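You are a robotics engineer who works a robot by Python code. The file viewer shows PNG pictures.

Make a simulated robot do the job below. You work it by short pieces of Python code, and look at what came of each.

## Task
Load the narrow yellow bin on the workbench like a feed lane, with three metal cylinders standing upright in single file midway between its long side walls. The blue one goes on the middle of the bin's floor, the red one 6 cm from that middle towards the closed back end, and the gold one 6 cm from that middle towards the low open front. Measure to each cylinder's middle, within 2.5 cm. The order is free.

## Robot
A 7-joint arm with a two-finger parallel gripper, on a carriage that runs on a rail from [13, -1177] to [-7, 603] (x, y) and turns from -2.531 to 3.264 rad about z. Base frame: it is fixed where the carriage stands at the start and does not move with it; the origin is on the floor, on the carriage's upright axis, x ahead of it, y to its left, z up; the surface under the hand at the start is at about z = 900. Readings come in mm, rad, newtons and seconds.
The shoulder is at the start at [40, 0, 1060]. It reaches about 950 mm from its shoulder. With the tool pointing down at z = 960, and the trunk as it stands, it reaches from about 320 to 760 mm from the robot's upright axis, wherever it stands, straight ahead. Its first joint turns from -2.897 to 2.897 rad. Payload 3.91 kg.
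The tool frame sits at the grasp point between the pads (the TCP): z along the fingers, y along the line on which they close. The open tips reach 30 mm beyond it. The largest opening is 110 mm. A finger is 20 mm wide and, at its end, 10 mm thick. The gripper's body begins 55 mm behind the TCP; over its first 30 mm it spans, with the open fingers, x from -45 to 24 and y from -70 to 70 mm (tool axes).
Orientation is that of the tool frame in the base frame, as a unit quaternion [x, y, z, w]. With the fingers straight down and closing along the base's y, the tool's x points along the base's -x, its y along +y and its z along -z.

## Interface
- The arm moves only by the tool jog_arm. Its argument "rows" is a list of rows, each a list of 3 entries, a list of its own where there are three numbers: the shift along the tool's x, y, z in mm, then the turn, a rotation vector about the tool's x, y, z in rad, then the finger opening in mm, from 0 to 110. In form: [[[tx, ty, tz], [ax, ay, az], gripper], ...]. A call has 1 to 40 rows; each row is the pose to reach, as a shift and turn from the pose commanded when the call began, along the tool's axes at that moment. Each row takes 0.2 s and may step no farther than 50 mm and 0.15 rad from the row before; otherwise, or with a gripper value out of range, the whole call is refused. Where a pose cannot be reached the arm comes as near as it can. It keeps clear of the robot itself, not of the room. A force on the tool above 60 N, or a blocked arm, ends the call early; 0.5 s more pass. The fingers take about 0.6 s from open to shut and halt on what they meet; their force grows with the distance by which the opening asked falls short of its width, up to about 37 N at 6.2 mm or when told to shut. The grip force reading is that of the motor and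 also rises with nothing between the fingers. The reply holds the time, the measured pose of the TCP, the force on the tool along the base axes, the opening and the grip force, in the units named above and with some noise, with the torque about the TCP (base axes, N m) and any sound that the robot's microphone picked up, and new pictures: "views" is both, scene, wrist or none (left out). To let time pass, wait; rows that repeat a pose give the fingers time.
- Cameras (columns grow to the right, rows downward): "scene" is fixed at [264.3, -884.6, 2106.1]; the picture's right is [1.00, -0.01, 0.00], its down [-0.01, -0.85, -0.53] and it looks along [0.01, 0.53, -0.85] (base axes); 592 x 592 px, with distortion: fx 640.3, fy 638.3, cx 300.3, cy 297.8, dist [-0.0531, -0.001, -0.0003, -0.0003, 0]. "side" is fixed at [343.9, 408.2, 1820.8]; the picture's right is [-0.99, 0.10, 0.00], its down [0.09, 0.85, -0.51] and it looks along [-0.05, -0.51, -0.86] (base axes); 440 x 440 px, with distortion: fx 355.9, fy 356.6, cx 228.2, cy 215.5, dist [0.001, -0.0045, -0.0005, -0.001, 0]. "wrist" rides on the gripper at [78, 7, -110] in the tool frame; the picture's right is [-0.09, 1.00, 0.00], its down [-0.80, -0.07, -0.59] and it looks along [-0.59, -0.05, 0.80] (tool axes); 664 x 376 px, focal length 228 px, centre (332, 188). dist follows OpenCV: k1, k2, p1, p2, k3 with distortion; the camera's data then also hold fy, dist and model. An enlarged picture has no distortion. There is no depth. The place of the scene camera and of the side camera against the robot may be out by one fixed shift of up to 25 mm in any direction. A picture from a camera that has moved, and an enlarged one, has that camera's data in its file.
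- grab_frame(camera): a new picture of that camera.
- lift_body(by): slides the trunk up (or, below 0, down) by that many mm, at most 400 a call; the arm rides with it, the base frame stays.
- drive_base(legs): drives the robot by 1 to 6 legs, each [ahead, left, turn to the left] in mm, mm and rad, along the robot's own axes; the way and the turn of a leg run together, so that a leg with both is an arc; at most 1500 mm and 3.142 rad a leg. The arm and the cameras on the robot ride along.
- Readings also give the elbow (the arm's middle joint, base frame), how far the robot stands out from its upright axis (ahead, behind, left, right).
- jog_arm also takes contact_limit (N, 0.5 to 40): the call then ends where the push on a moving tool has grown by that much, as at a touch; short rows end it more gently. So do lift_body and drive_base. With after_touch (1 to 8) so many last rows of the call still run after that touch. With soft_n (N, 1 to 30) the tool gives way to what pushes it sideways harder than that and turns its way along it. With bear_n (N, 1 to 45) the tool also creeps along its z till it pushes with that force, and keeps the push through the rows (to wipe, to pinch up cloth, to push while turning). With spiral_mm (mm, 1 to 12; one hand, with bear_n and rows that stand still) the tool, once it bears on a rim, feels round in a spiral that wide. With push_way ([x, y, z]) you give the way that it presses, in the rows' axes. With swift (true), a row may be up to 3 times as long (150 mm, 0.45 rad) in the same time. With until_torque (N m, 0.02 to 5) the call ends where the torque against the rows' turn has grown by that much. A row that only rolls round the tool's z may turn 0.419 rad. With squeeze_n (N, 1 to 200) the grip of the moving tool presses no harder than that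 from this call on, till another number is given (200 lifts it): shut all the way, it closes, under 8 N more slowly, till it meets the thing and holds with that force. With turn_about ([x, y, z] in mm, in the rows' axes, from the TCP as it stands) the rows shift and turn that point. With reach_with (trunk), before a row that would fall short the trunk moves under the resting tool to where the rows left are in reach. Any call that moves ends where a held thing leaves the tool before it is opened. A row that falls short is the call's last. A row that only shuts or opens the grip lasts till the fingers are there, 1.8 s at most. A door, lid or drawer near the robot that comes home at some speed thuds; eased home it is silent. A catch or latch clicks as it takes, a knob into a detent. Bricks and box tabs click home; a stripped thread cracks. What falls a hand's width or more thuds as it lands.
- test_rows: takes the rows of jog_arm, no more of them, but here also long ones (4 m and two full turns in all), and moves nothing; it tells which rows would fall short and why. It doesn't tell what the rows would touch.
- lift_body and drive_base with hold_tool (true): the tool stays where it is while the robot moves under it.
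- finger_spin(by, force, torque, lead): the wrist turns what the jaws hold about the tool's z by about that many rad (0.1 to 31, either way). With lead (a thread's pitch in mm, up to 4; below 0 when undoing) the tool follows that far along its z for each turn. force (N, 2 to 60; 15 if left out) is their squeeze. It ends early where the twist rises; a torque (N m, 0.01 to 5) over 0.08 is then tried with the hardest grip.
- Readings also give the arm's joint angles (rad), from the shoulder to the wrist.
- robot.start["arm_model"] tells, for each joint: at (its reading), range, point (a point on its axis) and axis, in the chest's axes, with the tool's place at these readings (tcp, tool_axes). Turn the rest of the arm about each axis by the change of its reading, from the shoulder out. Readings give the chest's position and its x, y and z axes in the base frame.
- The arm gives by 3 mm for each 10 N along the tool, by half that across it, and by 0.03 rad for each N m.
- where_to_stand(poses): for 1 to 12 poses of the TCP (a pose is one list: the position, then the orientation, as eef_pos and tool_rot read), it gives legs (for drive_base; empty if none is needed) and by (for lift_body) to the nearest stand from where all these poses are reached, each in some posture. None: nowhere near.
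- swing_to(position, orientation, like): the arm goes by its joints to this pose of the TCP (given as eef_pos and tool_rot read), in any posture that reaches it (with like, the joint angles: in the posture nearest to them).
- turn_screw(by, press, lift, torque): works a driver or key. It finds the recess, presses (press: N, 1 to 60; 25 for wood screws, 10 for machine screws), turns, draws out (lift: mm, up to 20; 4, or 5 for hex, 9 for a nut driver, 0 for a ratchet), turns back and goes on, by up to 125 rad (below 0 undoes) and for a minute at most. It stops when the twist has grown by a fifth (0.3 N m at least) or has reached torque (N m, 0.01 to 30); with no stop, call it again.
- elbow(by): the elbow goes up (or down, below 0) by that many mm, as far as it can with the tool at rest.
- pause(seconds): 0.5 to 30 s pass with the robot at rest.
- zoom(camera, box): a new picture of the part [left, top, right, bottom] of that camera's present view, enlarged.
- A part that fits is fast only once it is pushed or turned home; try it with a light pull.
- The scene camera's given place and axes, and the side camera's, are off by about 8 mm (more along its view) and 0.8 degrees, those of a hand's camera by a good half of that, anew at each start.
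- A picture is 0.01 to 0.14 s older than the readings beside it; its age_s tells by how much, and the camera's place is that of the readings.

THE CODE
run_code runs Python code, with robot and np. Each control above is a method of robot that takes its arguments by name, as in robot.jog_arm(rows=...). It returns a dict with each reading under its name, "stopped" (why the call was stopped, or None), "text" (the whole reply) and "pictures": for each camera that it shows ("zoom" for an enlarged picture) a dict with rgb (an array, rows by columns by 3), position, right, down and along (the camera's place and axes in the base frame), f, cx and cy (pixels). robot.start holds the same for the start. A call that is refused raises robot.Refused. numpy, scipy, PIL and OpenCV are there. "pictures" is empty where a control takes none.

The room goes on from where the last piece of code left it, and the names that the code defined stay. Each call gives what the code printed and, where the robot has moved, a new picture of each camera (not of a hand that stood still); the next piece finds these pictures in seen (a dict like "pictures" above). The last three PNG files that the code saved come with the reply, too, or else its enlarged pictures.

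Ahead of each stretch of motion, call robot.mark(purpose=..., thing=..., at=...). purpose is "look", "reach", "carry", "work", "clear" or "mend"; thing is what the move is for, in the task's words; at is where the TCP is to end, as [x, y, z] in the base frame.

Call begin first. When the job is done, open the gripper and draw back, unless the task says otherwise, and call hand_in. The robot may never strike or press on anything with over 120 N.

Request:
begin()

```text
The code runs in /workdir/runs/start0.
t: 0.0
eef_pos: [169.6, -340.7, 1096.0]
tool_rot: [0.001, 1.0, -0.001, 0.0]
ft_force: [-0.5, 0.0, 0.2]
ft_torque: [-0.02, 0.02, -0.01]
grip_width: 109.9
grasp_force: 0.1
joint angles: [0.503, -0.024, -0.695, 2.087, -0.017, 1.073, -1.189]
elbow: [42.4, -31.7, 1439.6]
trunk travel left (down, up): [-505.0, 85.0]
robot x, y, heading: [-5.1, 2.5, 0.004]
stands out: [221.0, 209.0, 814.0, 1388.0]
chest position: [-0.4, 1.9, 1060.0]
chest axes: [[1.0, 0.0, 0.0], [0.0, 1.0, 0.0], [0.0, 0.0, 1.0]]
at 0 s; pictures: scene, wrist, side
```

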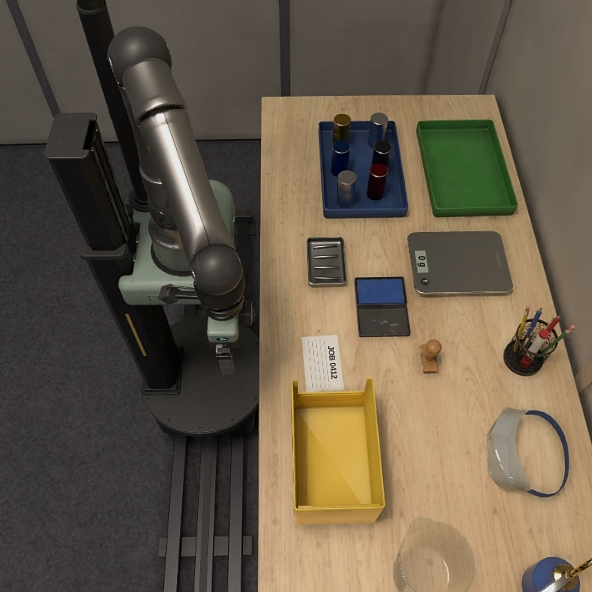

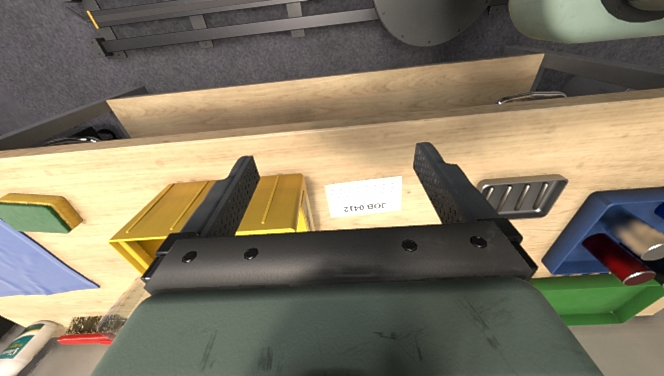

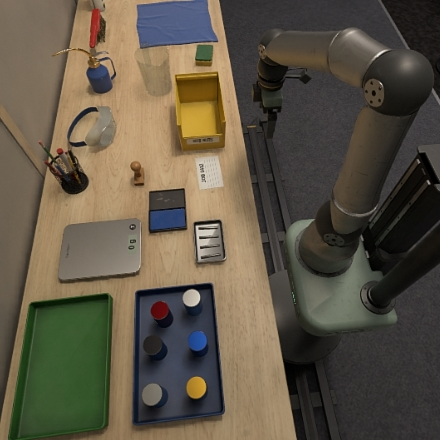

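```python
import pprint
print(robot.start.keys())
pprint.pprint(robot.start['arm_model'])
for k,p in robot.start['pictures'].items():
    print(k,{a:b for a,b in p.items() if a!='rgb'})
z1=robot.zoom(camera='scene',box=[305,100,425,220])
z2=robot.zoom(camera='scene',box=[260,370,420,530])
z3=robot.zoom(camera='side',box=[110,275,260,425])
for z in (z1,z2,z3):
    p=z['pictures']['zoom'];print(p['rgb'].shape,{a:b for a,b in p.items() if a!='rgb'})
```

```text
dict_keys(['stopped', 'text', 't', 'eef_pos', 'tool_rot', 'ft_force', 'ft_torque', 'grip_width', 'grasp_force', 'joint angles', 'elbow', 'trunk travel left (down, up)', 'robot x, y, heading', 'stands out', 'chest position', 'chest axes', 'pictures', 'arm_model'])
{'at': [0.50283, -0.02478, -0.69447, 2.08776, -0.01815, 1.07303, -1.18822],
 'axis': [[0.0, 0.0, -1.0],
          [0.4818, 0.8763, 0.0],
          [-0.0217, 0.0119, 0.9997],
          [0.9309, 0.365, 0.0159],
          [0.3278, -0.8152, -0.4776],
          [0.9278, 0.3731, 0.0],
          [0.0, 0.0001, -1.0]],
 'point': [[40.0, 0.0, -160.0],
           [40.0, 0.0, 0.0],
           [37.5, 1.4, 114.0],
           [45.5, -30.6, 380.6],
           [89.4, -141.6, 358.8],
           [169.6, -341.1, 241.9],
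           [169.6, -341.1, 171.9]],
 'range': [[-2.86234, 2.86234],
           [-1.46608, 2.05949],
           [-2.56563, 2.56563],
           [0.03491, 2.56563],
           [-2.86234, 2.86234],
           [-2.00713, 2.00713],
           [-3.00197, 3.00197]],
 'slides': [False, False, False, False, False, False, False],
 'tcp': [169.6, -341.1, 36.9],
 'tool_axes': [[-1.0, 0.0002, 0.0], [0.0002, 1.0, 0.0001], [0.0, 0.0001, -1.0]]}
scene {'position': array([ 264.3, -884.6, 2106.1]), 'right': array([ 0.9999, -0.0134,  0.    ]), 'down': array([-0.0113, -0.8487, -0.5287]), 'along': array([ 0.0071,  0.5286, -0.8488]), 'f': 640.3, 'cx': 300.3, 'cy': 297.8, 'fy': 638.3, 'dist': array([-0.0531, -0.001 , -0.0003, -0.0003,  0.    ]), 'model': 'radial', 'age_s': 0.037}
wrist {'position': array([  91.9, -335.4, 1207.4]), 'right': array([0.0883, 0.9961, 0.001 ]), 'down': array([ 0.8006, -0.0715,  0.5949]), 'along': array([ 0.5926, -0.0517, -0.8038]), 'f': 228.2, 'cx': 332.0, 'cy': 188.0, 'age_s': 0.043}
side {'position': array([ 343.9,  408.2, 1820.8]), 'right': array([-0.9947,  0.1031,  0.    ]), 'down': array([ 0.0884,  0.8527, -0.5149]), 'along': array([-0.0531, -0.5121, -0.8573]), 'f': 355.9, 'cx': 228.2, 'cy': 215.5, 'fy': 356.6, 'dist': array([ 0.001 , -0.0045, -0.0005, -0.001 ,  0.    ]), 'model': 'radial', 'age_s': 0.025}
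(592, 592, 3) {'position': array([ 264.3, -884.6, 2106.1]), 'right': array([ 0.9999, -0.0134,  0.    ]), 'down': array([-0.0113, -0.8487, -0.5287]), 'along': array([ 0.0071,  0.5286, -0.8488]), 'f': 3114.0, 'cx': -21.1, 'cy': 971.9, 'age_s': 0.037}
(592, 592, 3) {'position': array([ 264.3, -884.6, 2106.1]), 'right': array([ 0.9999, -0.0134,  0.    ]), 'down': array([-0.0113, -0.8487, -0.5287]), 'along': array([ 0.0071,  0.5286, -0.8488]), 'f': 2330.6, 'cx': 149.8, 'cy': -264.1, 'age_s': 0.037}
(440, 440, 3) {'position': array([ 343.9,  408.2, 1820.8]), 'right': array([-0.9947,  0.1031,  0.    ]), 'down': array([ 0.0884,  0.8527, -0.5149]), 'along': array([-0.0531, -0.5121, -0.8573]), 'f': 1043.6, 'cx': 346.1, 'cy': -174.2, 'age_s': 0.025}
at 0 s; pictures: 002_zoom.png, 003_zoom.png, 004_zoom.png
```

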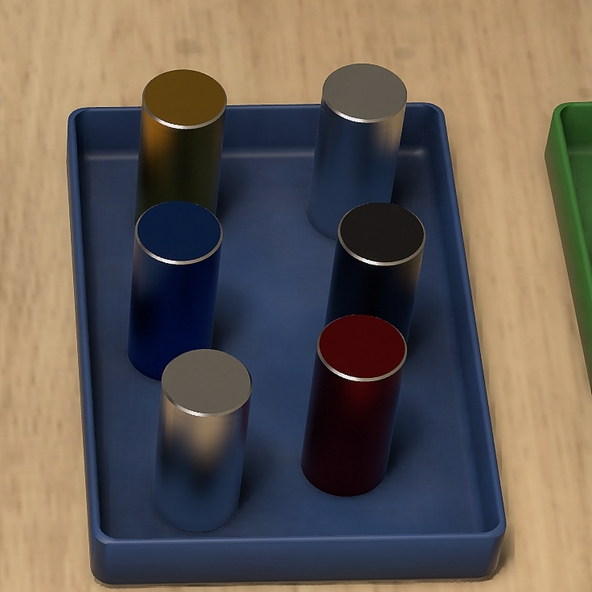

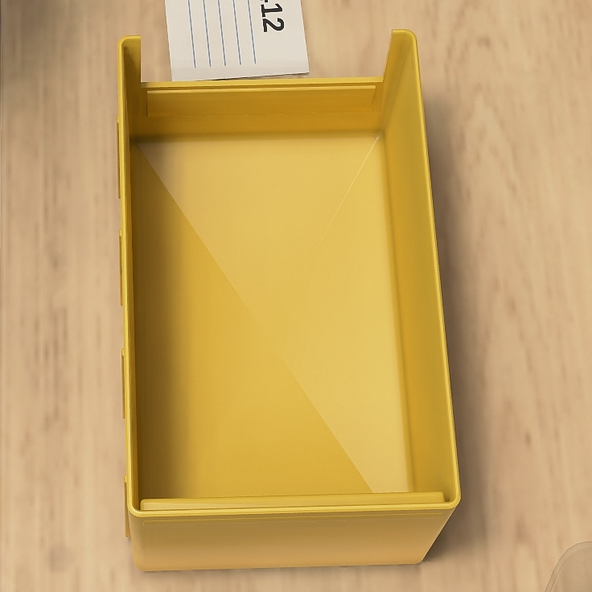

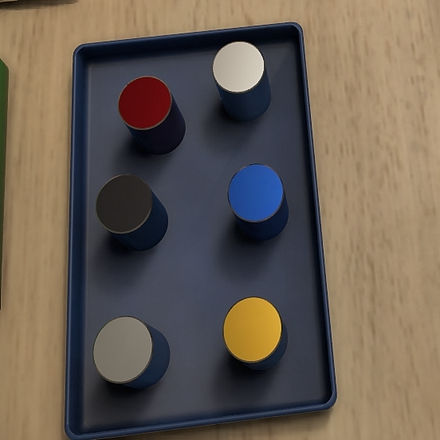

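```python
import cv2
from PIL import Image
from scipy.spatial.transform import Rotation as Rot
def ray(p,u,v):
    f=p['f'];fy=p.get('fy',f)
    if 'dist' in p:
        K=np.array([[f,0,p['cx']],[0,fy,p['cy']],[0,0,1.]])
        x,y=cv2.undistortPoints(np.array([[[u,v]]],float),K,np.array(p['dist']))[0,0]
    else:
        x=(u-p['cx'])/f;y=(v-p['cy'])/fy
    d=x*np.array(p['right'])+y*np.array(p['down'])+np.array(p['along'])
    return np.array(p['position']),d/np.linalg.norm(d)
def onz(p,u,v,z):
    o,d=ray(p,u,v);return o+d*(z-o[2])/d[2]
def tri(*obs):
    A=np.zeros((3,3));b=np.zeros(3);rs=[ray(*o) for o in obs]
    for o,d in rs:
        M=np.eye(3)-np.outer(d,d);A+=M;b+=M@o
    X=np.linalg.solve(A,b)
    return X,[round(float(np.linalg.norm(np.cross(X-o,d))),1) for o,d in rs]
def proj(p,X):
    d=np.array(X,float)-p['position'];z=d@p['along'];x=d@p['right']/z;y=d@p['down']/z
    if 'dist' in p:
        k1,k2,p1,p2,k3=p['dist'];r=x*x+y*y;s=1+k1*r+k2*r*r
        x,y=x*s+2*p1*x*y+p2*(r+2*x*x),y*s+p1*(r+2*y*y)+2*p2*x*y
    return np.array([p['cx']+p['f']*x,p['cy']+p.get('fy',p['f'])*y]).T
np.set_printoptions(precision=1,suppress=True)
P1,P2,P3=[z['pictures']['zoom'] for z in (z1,z2,z3)]
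tops={'gold':((184,98),(252,329)),'blue':((178.5,232),(255.5,193)),'silver':((206,382),(238,66)),'grey':((364,92),(123,350)),'black':((381.5,233),(124.5,204)),'red':((362,347),(145,102))}
for k,(a,b) in tops.items(): print(k,tri((P1,*a),(P3,*b)))
z4=robot.zoom(camera='side',box=[155,65,245,155]);P4=z4['pictures']['zoom']
z5=robot.zoom(camera='wrist',box=[90,140,430,332]);P5=z5['pictures']['zoom']
z6=robot.zoom(camera='wrist',box=[464,170,664,300]);P6=z6['pictures']['zoom']
```

```text
gold (array([393.7, 326.6, 998.9]), [9.0, 9.0])
blue (array([386.2, 233.5, 997.9]), [8.7, 8.7])
silver (array([394.5, 133.7, 999.1]), [8.6, 8.6])
grey (array([485.2, 330.5, 999.2]), [8.7, 8.7])
black (array([485.4, 231.5, 998.9]), [8.1, 8.1])
red (array([469.7, 155.5, 999.4]), [8.0, 8.0])
at 0 s; pictures: 005_zoom.png, 006_zoom.png, 007_zoom.png
```

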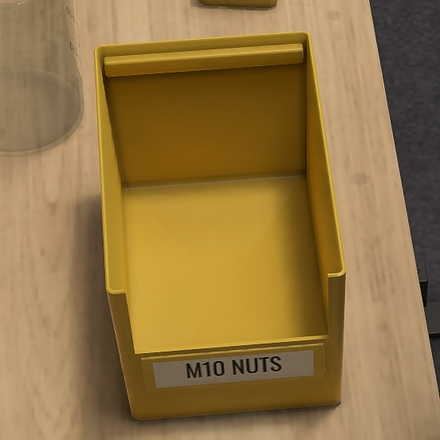

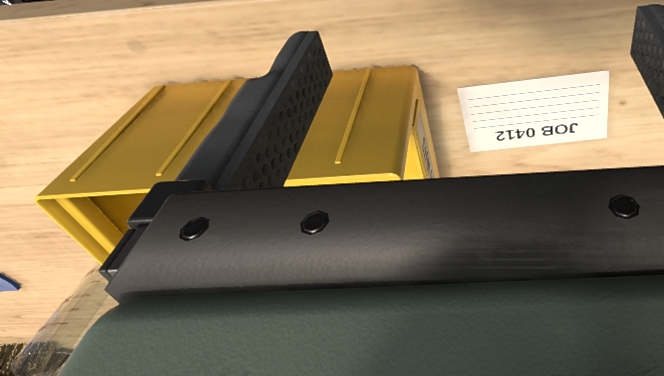

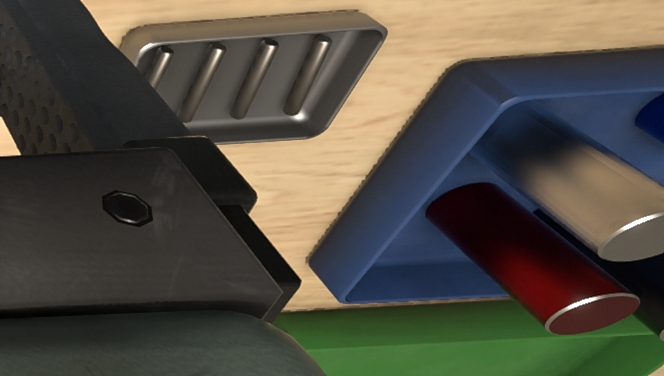

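```python
P7=robot.zoom(camera='scene',box=[200,300,360,420])['pictures']['zoom']
P8=robot.zoom(camera='side',box=[180,80,300,200])['pictures']['zoom']
P9=robot.zoom(camera='scene',box=[180,300,280,400])['pictures']['zoom']
for n,o in {'BL':[(P2,128,515),(P4,308,33),(P5,37,199)],'BR':[(P2,460,505),(P4,95,47)],'FL':[(P2,119,39),(P4,345,275),(P5,403,176)],'FR':[(P2,415,31),(P4,107,292)]}.items():
    print(n,tri(*o[:2]),tri(*o))
print(tri((P1,362,347),(P3,145,102),(P6,592,314)))
print([onz(P5,*uv,900) for uv in [(459,88),(609,71),(606,139),(472,151)]])
```

```text
BL (array([ 264.4, -629.2, 1035.6]), [6.4, 6.4]) (array([ 269. , -623.2, 1032.7]), [12.0, 6.3, 12.9])
BR (array([ 412.5, -626.8, 1037. ]), [5.6, 5.6]) (array([ 412.5, -626.8, 1037. ]), [5.6, 5.6])
FL (array([ 261.9, -396.3, 1034.2]), [6.4, 6.4]) (array([ 263.6, -392.7, 1037.9]), [9.3, 5.0, 5.6])
FR (array([ 410.4, -394.1, 1036.2]), [6.5, 6.5]) (array([ 410.4, -394.1, 1036.2]), [6.5, 6.5])
(array([474.3, 150.9, 994.9]), [13.8, 5.0, 11.7])
[array([ 310.9, -366.1,  900. ]), array([ 304.7, -240.8,  900. ]), array([ 380.9, -236.5,  900. ]), array([ 385. , -361.6,  900. ])]
at 0 s; pictures: 008_zoom.png, 009_zoom.png, 010_zoom.png
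```

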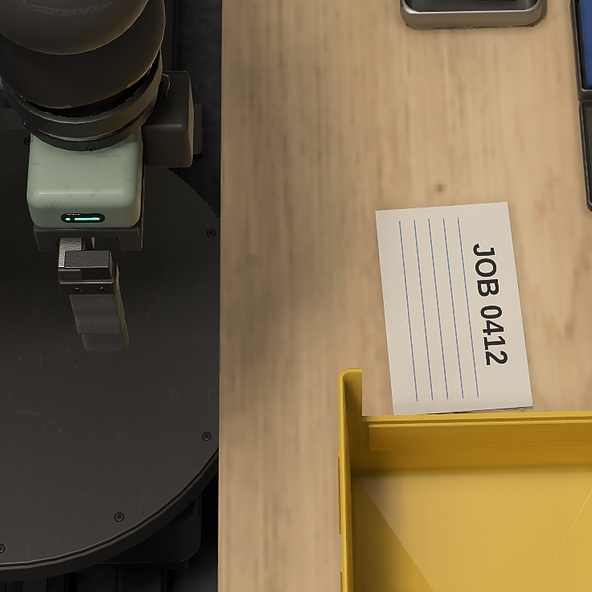

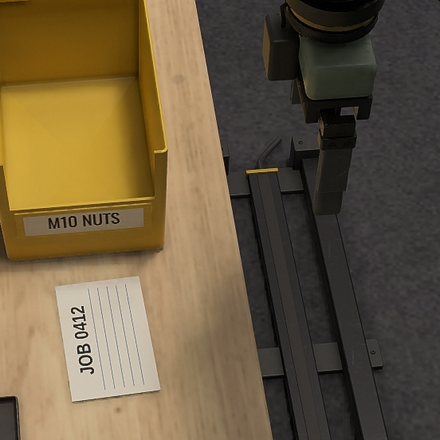

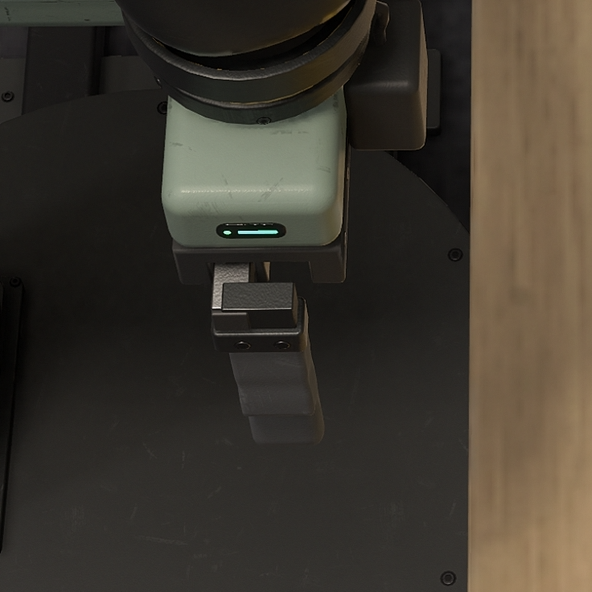

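```python
from scipy.optimize import least_squares
print(proj(P9,[169.6,-405.7,1066]),proj(P8,[169.6,-275.7,1066]))
W0=robot.start['pictures']['wrist']
for s in(-1,1):
    for x in(-10,10): print(s,x,proj(W0,[169.6+x,-340.7+s*55,1066]))
for p in (P1,P2,P7,P9): p['cam']='scene'
for p in (P3,P4,P8): p['cam']='side'
for p in (P5,P6,W0): p['cam']='wrist'
def corr(p,x):
    q=dict(p);i={'scene':0,'side':6,'wrist':12}[p['cam']]
    A=np.array([p['right'],p['down'],p['along']]).T
    A2=A@Rot.from_rotvec(x[i+3:i+6]).as_matrix()
    q['position']=p['position']+A@x[i:i+3]+(x[18:21] if p['cam']!='wrist' else 0)
    q['right'],q['down'],q['along']=A2.T
    return q
pts={k:[(P1,*a),(P3,*b)] for k,(a,b) in tops.items()}
pts['red'].append((P6,592,314))
pts.update({'BL':[(P2,128,515),(P4,308,33),(P5,37,199)],'BR':[(P2,460,505),(P4,95,47)],'FL':[(P2,119,39),(P4,345,275),(P5,403,176)],'FR':[(P2,415,31),(P4,107,292)],
'c1':[(P7,376,210.5),(P8,160,389.5),(P5,609,71)],'c2':[(P7,508,202),(P8,72,401),(P5,606,139)],'c3':[(P7,533,406),(P8,55,286),(P5,472,151)],'c4':[(P8,138.5,276.5),(P5,459,88)]})
known=[(P9,288,443,[169.6,-404.7,1066]),(P8,326,213,[169.6,-276.7,1066])]
def ba(pts,known,zs={}):
    names=list(pts);X0=np.array([tri(*pts[n])[0] for n in names])
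    sig=np.array([5,5,8,.009,.009,.009]*2+[3,3,4,.005,.005,.005]+[12]*3)
    def res(v):
        x=v[:21]*sig;X=v[21:].reshape(-1,3);r=list(v[:21])
        for n,Xi in zip(names,X):
            for p,u,w in pts[n]:
                q=corr(p,x);d=np.linalg.norm(Xi-q['position'])
                r+=list((proj(q,Xi)-[u,w])*d/p['f']/(1.5 if n in('BL','BR','FL','FR') else .8))
            if n in zs:r.append((Xi[2]-zs[n][0])/zs[n][1])
        for p,u,w,Xi in known:
            q=corr(p,x);d=np.linalg.norm(np.array(Xi)-q['position']);r+=list((proj(q,Xi)-[u,w])*d/p['f']/1.5)
        return np.array(r)
    s=least_squares(res,np.r_[np.zeros(21),X0.ravel()])
    print('cost',s.cost,'norm params',s.x[:21])
    return s.x[:21]*sig,dict(zip(names,s.x[21:].reshape(-1,3)))
cx,XX=ba(pts,known)
for k,v in XX.items():print(k,v)
P10=robot.zoom(camera='wrist',box=[200,110,470,263])['pictures']['zoom'];P10['cam']='wrist'
```

```text
[375.2 466.4] [309.8 223.9]
-1 -10 [253.1 150.8]
-1 10 [261.1 175. ]
1 -10 [415.5 137.5]
1 10 [411.9 163.6]
cost 8.121947368840926 norm params [ 0.7  0.1  0.3 -0.2  0.8  0.2  0.2 -0.2 -0.  -0.9  0.2 -0.4 -0.2 -0.5
 -0.9 -0.3 -0.6 -0.2  1.2 -0.3 -0.3]
gold [414.9 328.  985.6]
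blue [407.1 234.  985.3]
silver [415.2 133.6 986.7]
grey [507.4 332.2 984.7]
black [507.2 232.  985.3]
red [491.1 155.4 986.9]
BL [ 283.9 -630.7 1022.5]
BR [ 432.3 -629.5 1022.6]
FL [ 281.7 -396.4 1023.2]
FR [ 430.4 -396.  1023.4]
c1 [ 303.  -241.3  900.2]
c2 [ 379.2 -237.   900.3]
c3 [ 386.4 -363.8  899.2]
c4 [ 310.3 -368.1  899.2]
at 0 s; pictures: 011_zoom.png
```

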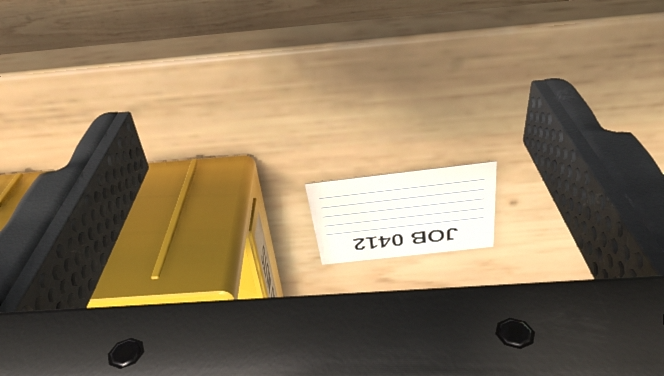

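```python
R0=Rot.from_quat([0,1,0,0])
def Ryaw(y): return Rot.from_rotvec([0,0,y])*R0
cmd={'p':np.array([169.6,-340.7,1096.3]),'yaw':0.0,'g':110.}
def rounded(ways,r):
    ways=[np.array(w,float) for w in ways];out=[ways[0]]
    for i in range(1,len(ways)-1):
        a,b,c=ways[i-1:i+2];ri=r[i-1] if isinstance(r,(list,tuple)) else r
        ra,rc=ri if isinstance(ri,tuple) else (ri,ri)
        la,lc=np.linalg.norm(a-b),np.linalg.norm(c-b)
        p0=b+(a-b)/la*min(ra,la);p2=b+(c-b)/lc*min(rc,lc)
        for t in np.linspace(0,1,25):out.append((1-t)**2*p0+2*t*(1-t)*b+t*t*p2)
    out.append(ways[-1]);return np.array(out)
def plan(ways,yaw=None,g=None,r=40,vmax=44,acc=11,dec=None):
    dec=dec or acc
    yaw=cmd['yaw'] if yaw is None else yaw;g=cmd['g'] if g is None else g
    C=rounded([cmd['p']]+list(ways),r);s=np.r_[0,np.cumsum(np.linalg.norm(np.diff(C,axis=0),axis=1))];L=s[-1]
    ss=np.linspace(0,L,2000);sm=(ss[1:]+ss[:-1])/2
    v=np.minimum(vmax,np.minimum(np.sqrt(2*acc*sm),np.sqrt(2*dec*(L-sm))))
    t=np.r_[0,np.cumsum(np.diff(ss)/v)];n=int(np.ceil(t[-1]))
    sk=np.interp(np.arange(1,n+1)/n*t[-1],t,ss)
    Rc=Ryaw(cmd['yaw']);rows=[]
    for q in sk:
        p=np.array([np.interp(q,s,C[:,i]) for i in range(3)]);u=q/L
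        y=cmd['yaw']+(yaw-cmd['yaw'])*u
        gg=cmd['g']+(g-cmd['g'])*min(1,u*1.3)
        rows.append([Rc.inv().apply(p-cmd['p']).tolist(),(Rc.inv()*Ryaw(y)).as_rotvec().tolist(),float(gg)])
    return rows,{'p':C[-1].copy(),'yaw':yaw,'g':g}
def go(ways,views=None,kw={},**k):
    rows,end=plan(ways,**k)
    a=dict(kw)
    if views:a['views']=views
    o=robot.jog_arm(rows=rows,**a)
    if o['stopped'] is None: cmd.update(end)
    print(o['text']);return o
rows,end=plan([[491,155,1055]],yaw=-np.pi/2,g=66)
print(len(rows),robot.test_rows(rows=rows)['text'])
Rc=Ryaw(0);T=[]
for p in [[491,155,1055],[491,155,978],[491,155,1120],[357,-573,1120],[357,-573,978],[357,-573,1090],[407,234,1060],[407,234,978],[407,234,1120],[357,-513,1120],[357,-513,978],[357,-513,1090],[415,328,1060],[415,328,978],[415,328,1120],[357,-453,1120],[357,-453,978]]:
    T.append([Rc.inv().apply(np.array(p)-cmd['p']).tolist(),(Rc.inv()*Ryaw(-np.pi/2)).as_rotvec().tolist(),66])
print(robot.test_rows(rows=T)['text'])
S0=robot.start['pictures']['scene'];S0['cam']='scene';D0=robot.start['pictures']['side'];D0['cam']='side'
print('beaker rim',tri((corr(S0,cx),437,565),(corr(D0,cx),152,56)))
for n,o in {'floor front L':(P2,134,140),'floor front R':(P2,383,135),'floor back L':(P4,306,175),'floor back R':(P4,123,186)}.items(): print(n,onz(corr(o[0],cx),o[1],o[2],903))
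print('front lip',tri((corr(P2,cx),142,83),(corr(P4,cx),328,337)))
print('dia',np.linalg.norm(onz(corr(P1,cx),317.5,347,986)-onz(corr(P1,cx),406.5,347,986)))
for z in (900,903,906,910):print(z,proj(corr(P1,cx),[491.1,155.4-21,z]))
```

```text
18 every row is in reach
Traceback (most recent call last):
  File "code5", line 41, in <module>
    print(robot.test_rows(rows=T)['text'])
          ~~~~~~~~~~~~~~~^^^^^^^^
Refused: row 13 goes too far
at 0 s; pictures: scene, wrist, side
```

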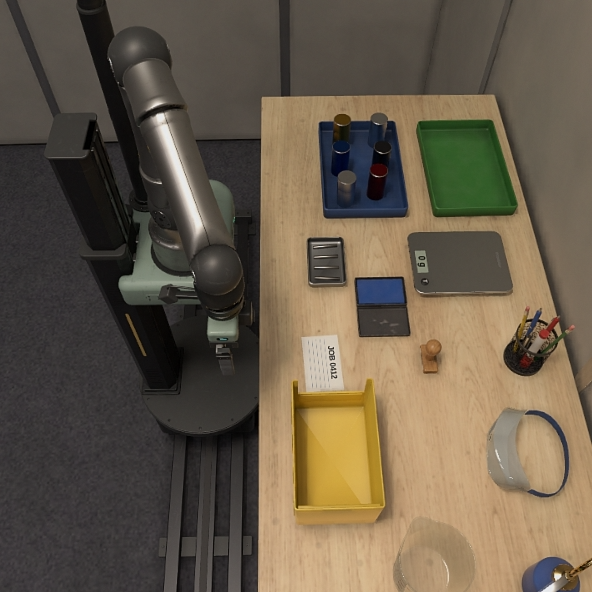

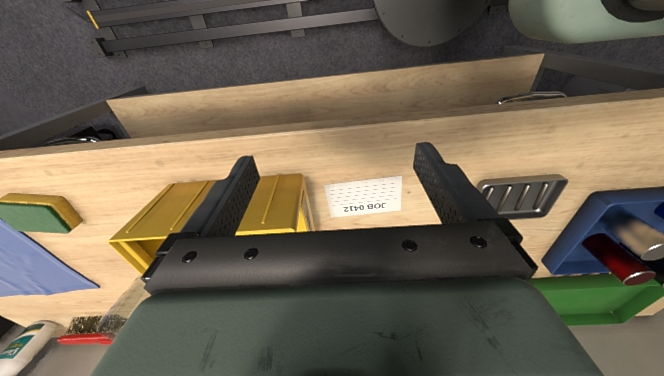

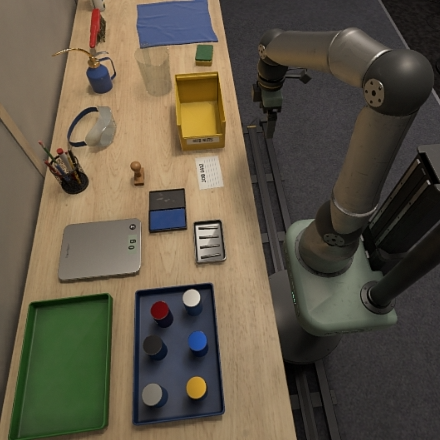

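```python
print(robot.test_rows(rows=T[:11])['text'])
print(robot.test_rows(rows=T[12:])['text'])
S0=robot.start['pictures']['scene'];S0['cam']='scene';D0=robot.start['pictures']['side'];D0['cam']='side'
print('beaker rim',tri((corr(S0,cx),437,565),(corr(D0,cx),152,56)))
for n,o in {'floor front L':(P2,134,140),'floor front R':(P2,383,135),'floor back L':(P4,306,175),'floor back R':(P4,123,186)}.items(): print(n,onz(corr(o[0],cx),o[1],o[2],903))
print('front lip',tri((corr(P2,cx),142,83),(corr(P4,cx),328,337)))
print('dia',np.linalg.norm(onz(corr(P1,cx),317.5,347,986)-onz(corr(P1,cx),406.5,347,986)))
for z in (900,903,906,910):print(z,proj(corr(P1,cx),[491.1,155.4-21,z]))
```

```text
every row is in reach
every row is in reach
beaker rim (array([ 506.5, -724.3, 1030.4]), [0.0, 0.0])
floor front L [ 288.6 -403.6  903. ]
floor front R [ 424.7 -402.9  903. ]
floor back L [ 288.8 -623.1  903. ]
floor back R [ 426.3 -624.7  903. ]
front lip (array([ 292.6, -397.9,  967.2]), [0.2, 0.2])
dia 42.88853664318157
900 [346.1 498.4]
903 [346.7 494.5]
906 [347.4 490.5]
910 [348.2 485.2]
at 0 s; pictures: scene, wrist, side
```

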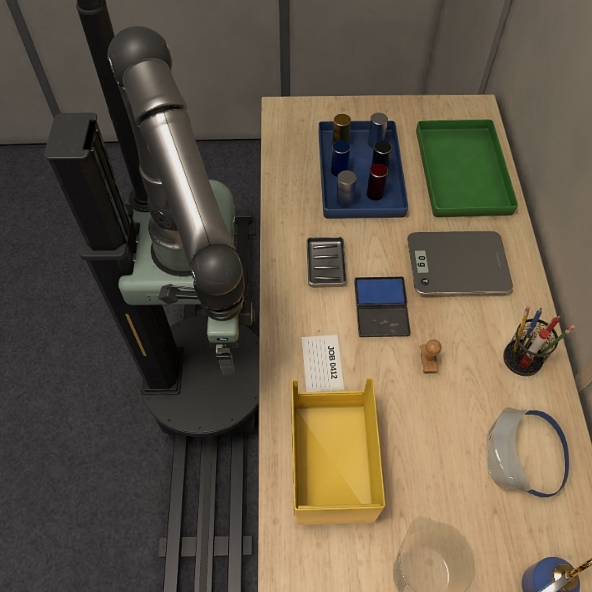

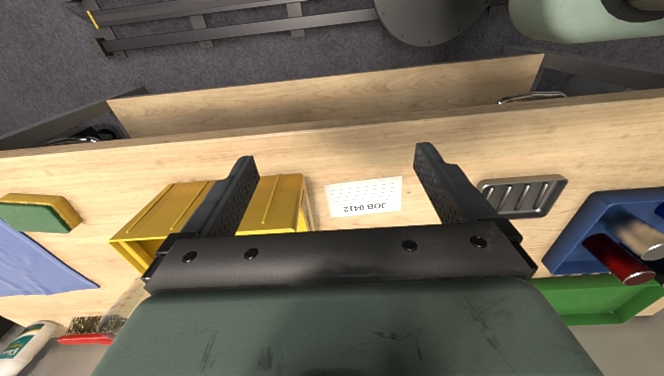

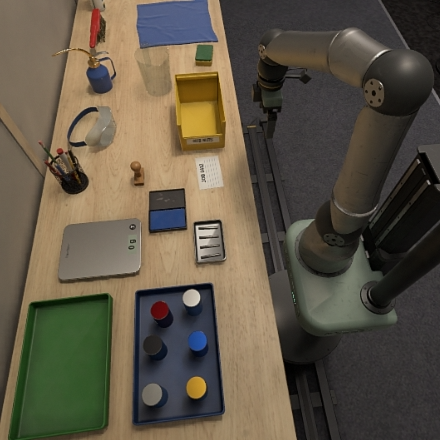

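```python
robot.mark(purpose='reach',thing='red cylinder',at=[491,155,980])
o=go([[491,155,1050]],yaw=-np.pi/2,g=66,views='wrist')
Wr=robot.zoom(camera='wrist',box=[182,60,482,230])['pictures']['zoom'];Wr['cam']='wrist'
Sr=robot.zoom(camera='scene',box=[320,100,440,220])['pictures']['zoom'];Sr['cam']='scene'
for k in tops:print(k,proj(corr(Wr,cx),XX[k]))
```

```text
t: 4.0
eef_pos: [491.2, 156.3, 1048.8]
tool_rot: [0.706, 0.708, -0.001, 0.001]
ft_force: [0.6, -0.4, -0.9]
ft_torque: [0.01, -0.01, 0.0]
grip_width: 66.0
grasp_force: 0.0
joint angles: [-0.143, 0.314, 0.229, 1.815, -0.086, 1.023, 1.974]
elbow: [189.3, 32.0, 1409.6]
joints allow a turn about the tool's z of: [1.047, -5.76]
trunk travel left (down, up): [-505.0, 85.0]
robot x, y, heading: [-5.1, 2.5, 0.004]
stands out: [547.0, 209.0, 814.0, 1388.0]
chest position: [-0.4, 2.0, 1060.0]
chest axes: [[1.0, 0.0, 0.0], [0.0, 1.0, -0.0001], [0.0, 0.0001, 1.0]]
gold [-166.2 -676.1]
blue [ 26.6 -50.2]
silver [154.3 241.6]
grey [ 343.8 -816.5]
black [369.3 -78.8]
red [335.4 177.6]
at 4 s; pictures: scene, wrist, side, 019_zoom.png, 020_zoom.png
```

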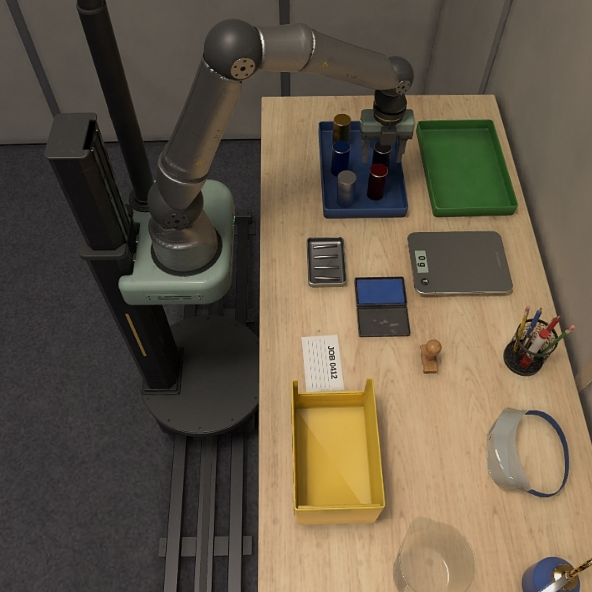

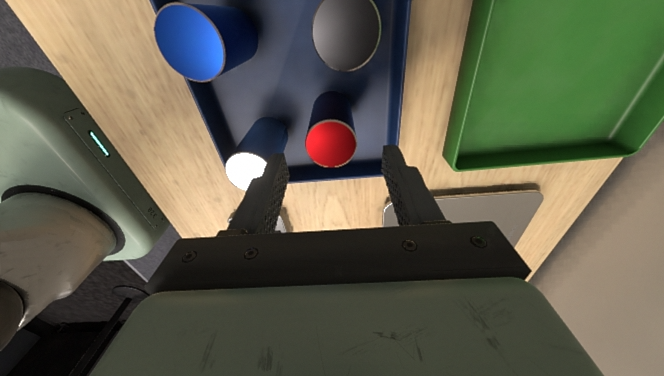

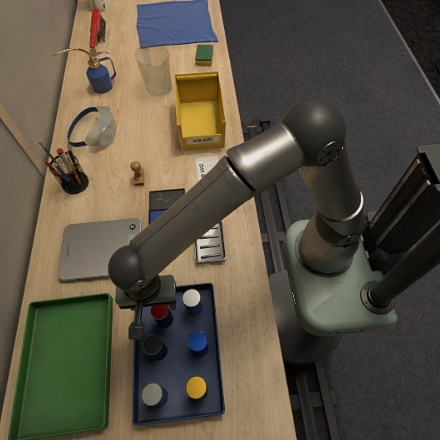

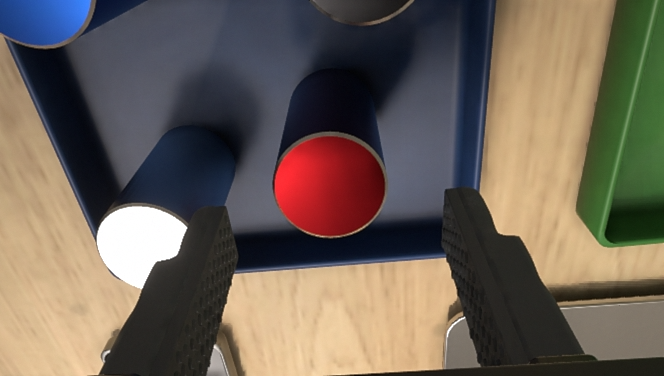

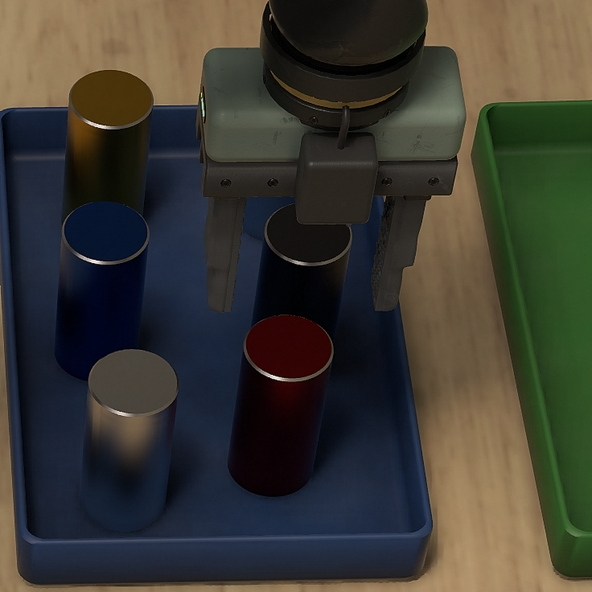

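```python
W1=seen['wrist'];W1['cam']='wrist'
def circ(p,uvs,z):
    Q=np.array([onz(p,u,v,z)[:2] for u,v in uvs]);A=np.c_[2*Q,np.ones(len(Q))];s=np.linalg.lstsq(A,(Q**2).sum(1),rcond=None)[0]
    return np.r_[s[:2],z],2*np.sqrt(s[2]+s[:2]@s[:2])
obs={'red':(Wr,[(273,184),(387,184),(330,131),(330,237.5)]),'black':(W1,[(312.5,33),(381.5,29),(345,71),(322,60)]),'blue':(W1,[(154,30),(226,53),(178,2),(201,81.5)])}
for k,(p,uv) in obs.items():
    c,d=circ(corr(p,cx),uv,986);print(k,c,d,circ(p,uv,986));pts[k].append((p,*proj(corr(p,cx),c)))
e=np.array(o['eef_pos'])
print('tips scene',[proj(corr(Sr,cx),e+[s*33,-8,-30]) for s in(-1,1)])
print('tips wrist',[proj(corr(Wr,cx),e+[s*33,0,-30]) for s in(-1,1)],[proj(Wr,e+[s*33,0,-30]) for s in(-1,1)])
known2=known+[(Sr,232,311,e+[-33,-8,-30]),(Sr,373,310,e+[33,-8,-30]),(Wr,232.5,232,e+[-33,0,-30]),(Wr,443,216,e+[33,0,-30])]
cx,XX=ba(pts,known2)
for k,v in XX.items():print(k,v)
```

```text
red [488.7 150.9 986. ] 43.669710578185054 (array([489.7, 148.7, 986. ]), np.float64(43.116872454566554))
black [505.6 227.7 986. ] 43.824982808661055 (array([506.3, 224.5, 986. ]), np.float64(43.329694980014835))
blue [403.7 230.  986. ] 44.152517747722854 (array([405.7, 226.8, 986. ]), np.float64(43.53353339985886))
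tips scene [array([227.3, 311. ]), array([367. , 309.7])]
tips wrist [array([234.4, 225.3]), array([439. , 209.8])] [array([228.9, 219.9]), array([438.1, 203.9])]
cost 10.606871635019935 norm params [ 0.7  0.1  0.6  0.1  0.7  0.1  0.2 -0.3  0.2 -0.9  0.3 -0.4 -0.5 -1.1
 -0.9 -0.7 -0.3  0.   1.2 -0.5 -0.6]
gold [412.8 324.6 988.4]
blue [405.  231.3 987.7]
silver [413.2 131.6 988.5]
grey [504.6 328.8 987.6]
black [504.8 229.1 987.6]
red [488.6 153.5 988.5]
BL [ 282.5 -630.2 1021.7]
BR [ 430.5 -628.7 1021.7]
FL [ 280.4 -396.5 1022.7]
FR [ 428.5 -395.9 1022.9]
c1 [ 301.5 -241.7  900.8]
c2 [ 377.4 -237.4  901.1]
c3 [ 384.6 -363.7  899.6]
c4 [ 308.9 -368.1  899.5]
at 4 s; pictures: none, as the robot has not moved
```

```python
def grip(g,views=None):
    a={'views':views} if views else {}
    o=robot.jog_arm(rows=[[[0,0,0],[0,0,0],g]],**a);cmd['g']=g;print(o['text']);return o
robot.mark(purpose='reach',thing='red cylinder',at=[489,152,980])
o=go([[488.7,152,980.5]],vmax=25,acc=10,dec=8)
if o['stopped'] is None: o=grip(0)
```

```text
t: 5.5
eef_pos: [488.6, 150.4, 980.7]
tool_rot: [0.706, 0.708, 0.0, 0.001]
ft_force: [-1.0, 0.0, 0.2]
ft_torque: [0.01, -0.03, 0.0]
grip_width: 66.0
grasp_force: 0.1
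joint angles: [-0.155, 0.396, 0.208, 1.906, -0.108, 0.85, 1.988]
elbow: [218.2, 36.4, 1396.4]
joints allow a turn about the tool's z of: [2.094, -5.76]
trunk travel left (down, up): [-505.0, 85.0]
robot x, y, heading: [-5.1, 2.5, 0.004]
stands out: [546.0, 209.0, 814.0, 1388.0]
chest position: [-0.3, 1.9, 1060.0]
chest axes: [[1.0, 0.0, -0.0001], [0.0, 1.0, -0.0001], [0.0001, 0.0001, 1.0]]
t: 6.5
eef_pos: [488.4, 150.4, 980.9]
tool_rot: [0.706, 0.708, 0.0, 0.001]
ft_force: [-0.1, -0.1, -0.2]
mean force: [-0.11, -0.07, 0.06]
ft_torque: [-0.02, -0.04, 0.02]
grip_width: 42.6
grasp_force: 37.0
joint angles: [-0.157, 0.396, 0.206, 1.908, -0.108, 0.846, 1.988]
elbow: [216.5, 35.2, 1395.5]
joints allow a turn about the tool's z of: [2.094, -5.76]
trunk travel left (down, up): [-505.0, 85.0]
robot x, y, heading: [-5.1, 2.5, 0.004]
stands out: [546.0, 209.0, 814.0, 1388.0]
chest position: [-0.4, 1.9, 1060.0]
chest axes: [[1.0, 0.0, 0.0], [0.0, 1.0, 0.0], [0.0, 0.0, 1.0]]
at 7 s; pictures: scene, wrist, side
```

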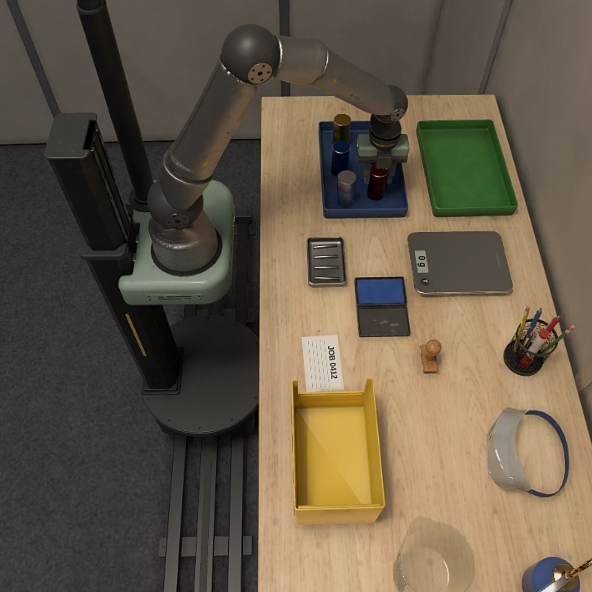

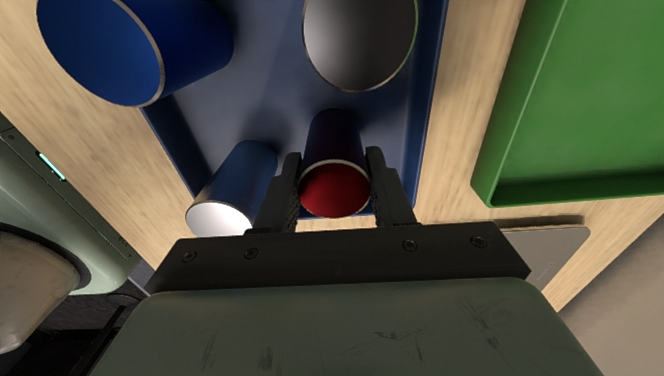

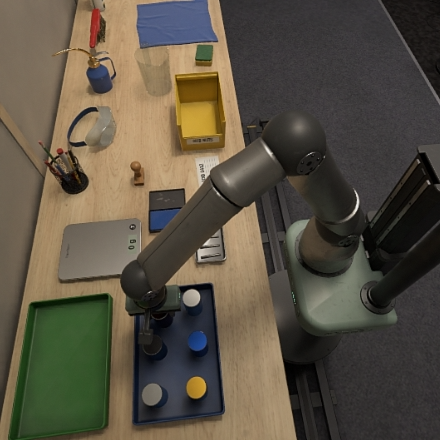

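```python
robot.mark(purpose='carry',thing='red cylinder',at=[356,-573,980])
o=go([[488.7,152,1125],[356,-573,1125],[356,-573,1015]],r=[(65,80),(80,60)],vmax=42,acc=10,dec=8)
Wb=robot.zoom(camera='wrist',box=[132,0,532,226])['pictures']['zoom'];Wb['cam']='wrist'
Db=robot.zoom(camera='side',box=[155,65,245,155])['pictures']['zoom'];Db['cam']='side'
Sb=robot.zoom(camera='scene',box=[260,370,420,530])['pictures']['zoom'];Sb['cam']='scene'
```

```text
t: 12.3
eef_pos: [357.0, -574.6, 1014.2]
tool_rot: [0.707, 0.708, 0.001, 0.001]
ft_force: [0.6, 0.1, -3.8]
ft_torque: [0.0, 0.0, 0.01]
grip_width: 42.6
grasp_force: 37.6
joint angles: [0.939, 0.82, -0.251, 1.075, 0.194, 1.265, 0.396]
elbow: [210.0, -250.7, 1293.1]
joints allow a turn about the tool's z of: [2.793, -3.84]
trunk travel left (down, up): [-505.0, 85.0]
robot x, y, heading: [-5.1, 2.5, 0.004]
stands out: [413.0, 209.0, 814.0, 1388.0]
chest position: [-0.3, 1.7, 1060.0]
chest axes: [[1.0, 0.0, -0.0001], [0.0, 1.0, 0.0002], [0.0001, -0.0002, 1.0]]
at 12 s; pictures: scene, wrist, side, 026_zoom.png, 027_zoom.png, 028_zoom.png
```

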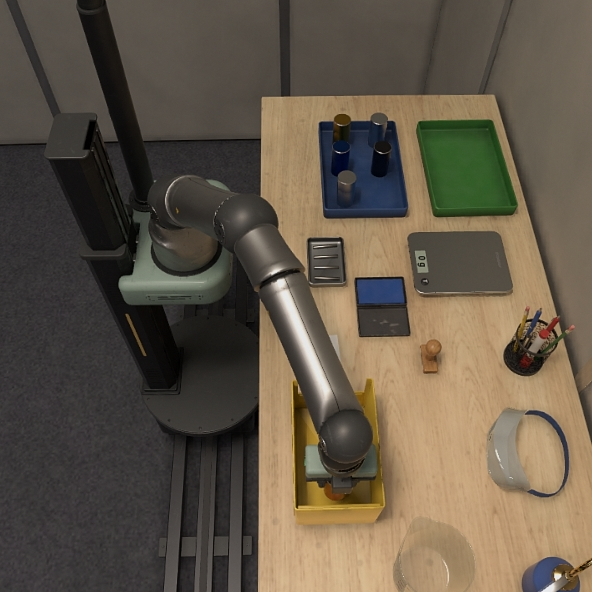

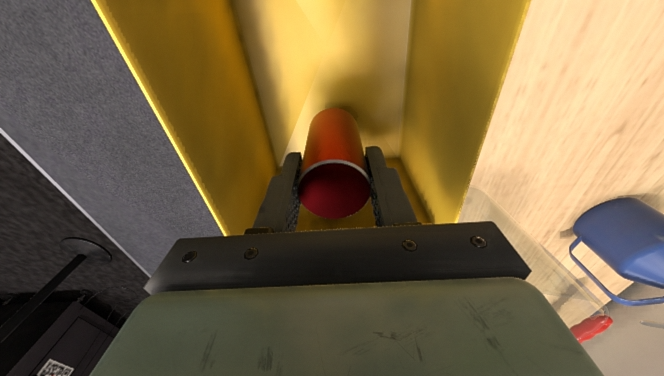

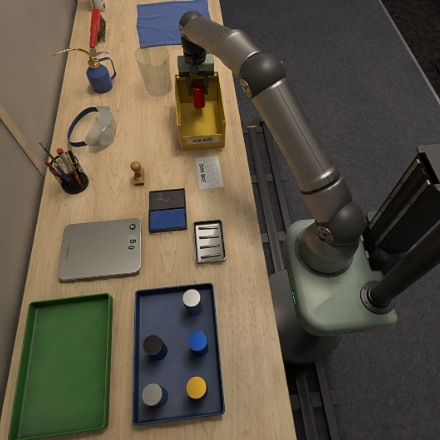

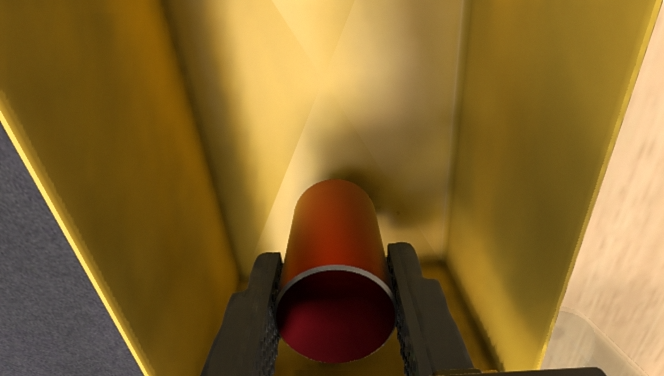

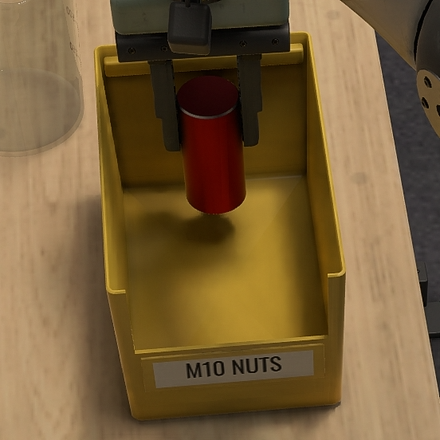

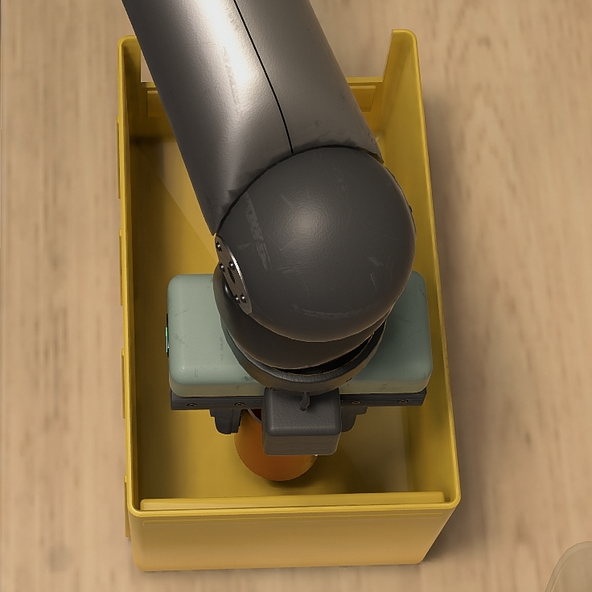

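```python
q=corr(Wb,cx)
print('floor diag crossing',onz(q,322,78,903),onz(Wb,322,78,903))
print('back corners',onz(q,241,279,904),onz(q,444,262,904))
print('rim',onz(q,0,105,1022),onz(q,145,376,1022),onz(q,660,0,1022),onz(q,540,365,1022))
print('cyl top',circ(q,[(276,316),(396,310),(333,265),(337,362)],1021))
print('cyl top side',onz(corr(Db,cx),208,96,1021), 'bottom scene',onz(corr(Sb,cx),276,481,937))
print(proj(corr(Db,cx),[357,-572.6+21.5,937]))
```

```text
floor diag crossing [ 355.8 -508.9  903. ] [ 357.1 -513.   903. ]
back corners [ 288.6 -621.4  904. ] [ 426.2 -619.7  904. ]
rim [ 280.8 -497.6 1022. ] [ 280.3 -592.  1022. ] [ 432.2 -490.7 1022. ] [ 433.  -598.9 1022. ]
cyl top (array([ 357.1, -570.6, 1021. ]), np.float64(42.191679520592714))
cyl top side [ 355.6 -572.  1021. ] bottom scene [ 353.9 -595.4  937. ]
[216.  213.6]
at 12 s; pictures: none, as the robot has not moved
```

```python
def setdown(zslow,zend,lim=4):
    z0=cmd['p'][2];n=max(1,int(np.ceil((z0-zslow)/5)))
    zs=list(np.linspace(z0,zslow,n+1)[1:])+list(np.arange(zslow-1.5,zend-.01,-1.5))
    o=robot.jog_arm(rows=[[[0,0,float(z0-z)],[0,0,0],0] for z in zs],contact_limit=lim)
    cmd['p'][2]=o['eef_pos'][2];print(o['text']);return o
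o=setdown(985,975)
```

```text
t: 15.1
eef_pos: [356.1, -574.4, 981.3]
tool_rot: [0.706, 0.708, 0.0, 0.001]
ft_force: [0.3, -0.2, -2.1]
ft_torque: [-0.02, 0.04, 0.01]
grip_width: 42.6
grasp_force: 37.5
joint angles: [0.937, 0.845, -0.248, 1.126, 0.201, 1.192, 0.389]
elbow: [214.0, -255.4, 1286.8]
joints allow a turn about the tool's z of: [2.967, -3.84]
trunk travel left (down, up): [-505.0, 85.0]
robot x, y, heading: [-5.1, 2.5, 0.004]
stands out: [412.0, 209.0, 814.0, 1388.0]
chest position: [-0.3, 1.8, 1060.0]
chest axes: [[1.0, 0.0, -0.0001], [0.0, 1.0, 0.0001], [0.0001, -0.0001, 1.0]]
stopped in row 11: the force on the tool changed by as much as was asked; the commanded pose now lies on the row's line, as far along as the tool got
at 15 s; pictures: scene, wrist, side
```

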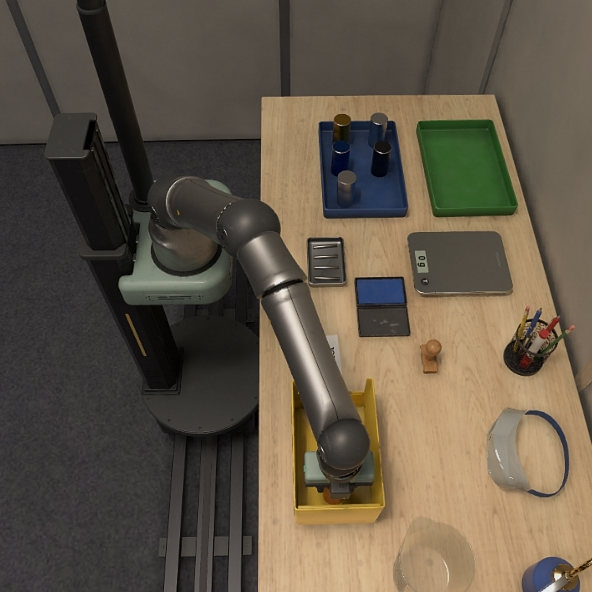

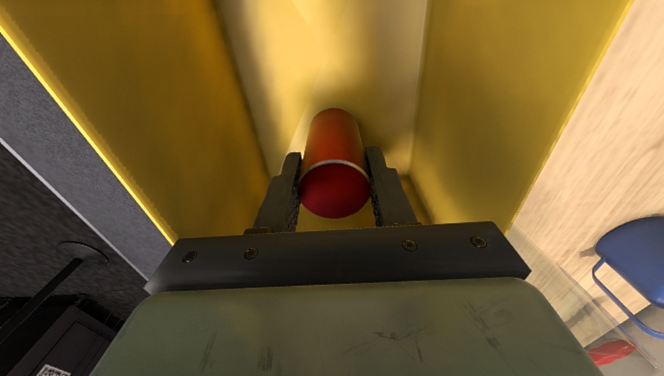

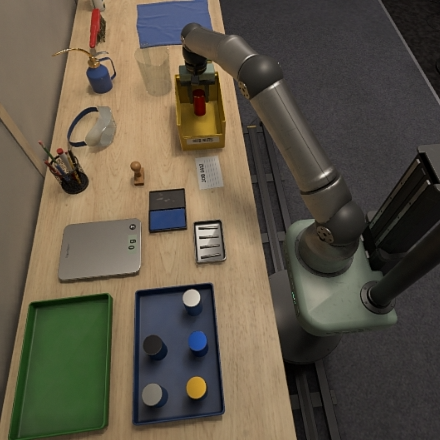

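```python
robot.mark(purpose='clear',thing='red cylinder',at=[356,-573,981])
o=grip(66)
robot.mark(purpose='reach',thing='blue cylinder',at=[405,230,980])
o=go([[356,-573,1085],[405,230,1075],[405,230,1032]],r=[(55,80),(70,35)],vmax=46,acc=11,dec=9)
W2=robot.zoom(camera='wrist',box=[132,0,532,226])['pictures']['zoom'];W2['cam']='wrist'
for k in tops:print(k,proj(corr(W2,cx),XX[k]))
Db=robot.zoom(camera='side',box=[155,65,245,155])['pictures']['zoom'];Db['cam']='side'
Sb=robot.zoom(camera='scene',box=[260,370,420,530])['pictures']['zoom'];Sb['cam']='scene'
```

```text
t: 15.6
eef_pos: [356.1, -574.5, 981.5]
tool_rot: [0.706, 0.708, 0.0, 0.001]
ft_force: [-0.2, 0.2, -1.2]
mean force: [-0.29, 0.04, -0.58]
ft_torque: [0.0, 0.01, 0.0]
grip_width: 65.5
grasp_force: 0.0
joint angles: [0.937, 0.845, -0.248, 1.124, 0.201, 1.192, 0.389]
elbow: [214.0, -255.4, 1286.8]
joints allow a turn about the tool's z of: [2.967, -3.84]
trunk travel left (down, up): [-505.0, 85.0]
robot x, y, heading: [-5.1, 2.5, 0.004]
stands out: [412.0, 209.0, 814.0, 1388.0]
chest position: [-0.4, 1.9, 1060.1]
chest axes: [[1.0, 0.0, 0.0], [0.0, 1.0, 0.0], [0.0, 0.0, 1.0]]
t: 20.9
eef_pos: [403.8, 228.2, 1031.2]
tool_rot: [0.706, 0.708, 0.0, 0.001]
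ft_force: [0.1, 0.2, 0.1]
ft_torque: [0.02, 0.01, 0.0]
grip_width: 65.5
grasp_force: 0.0
joint angles: [-0.253, 0.23, 0.349, 1.995, -0.101, 0.932, 2.222]
elbow: [154.9, 44.1, 1419.1]
joints allow a turn about the tool's z of: [0.873, -6.109]
trunk travel left (down, up): [-505.0, 85.0]
robot x, y, heading: [-5.1, 2.5, 0.004]
stands out: [463.0, 209.0, 814.0, 1388.0]
chest position: [-0.4, 1.9, 1060.0]
chest axes: [[1.0, 0.0, 0.0], [0.0, 1.0, 0.0], [0.0, 0.0, 1.0]]
gold [334.3 -24.8]
blue [334.2 250.6]
silver [361.1 396.6]
grey [652.1 -80.2]
black [558.4 237.4]
red [493.2 363.1]
at 21 s; pictures: scene, wrist, side, 034_zoom.png, 035_zoom.png, 036_zoom.png
```

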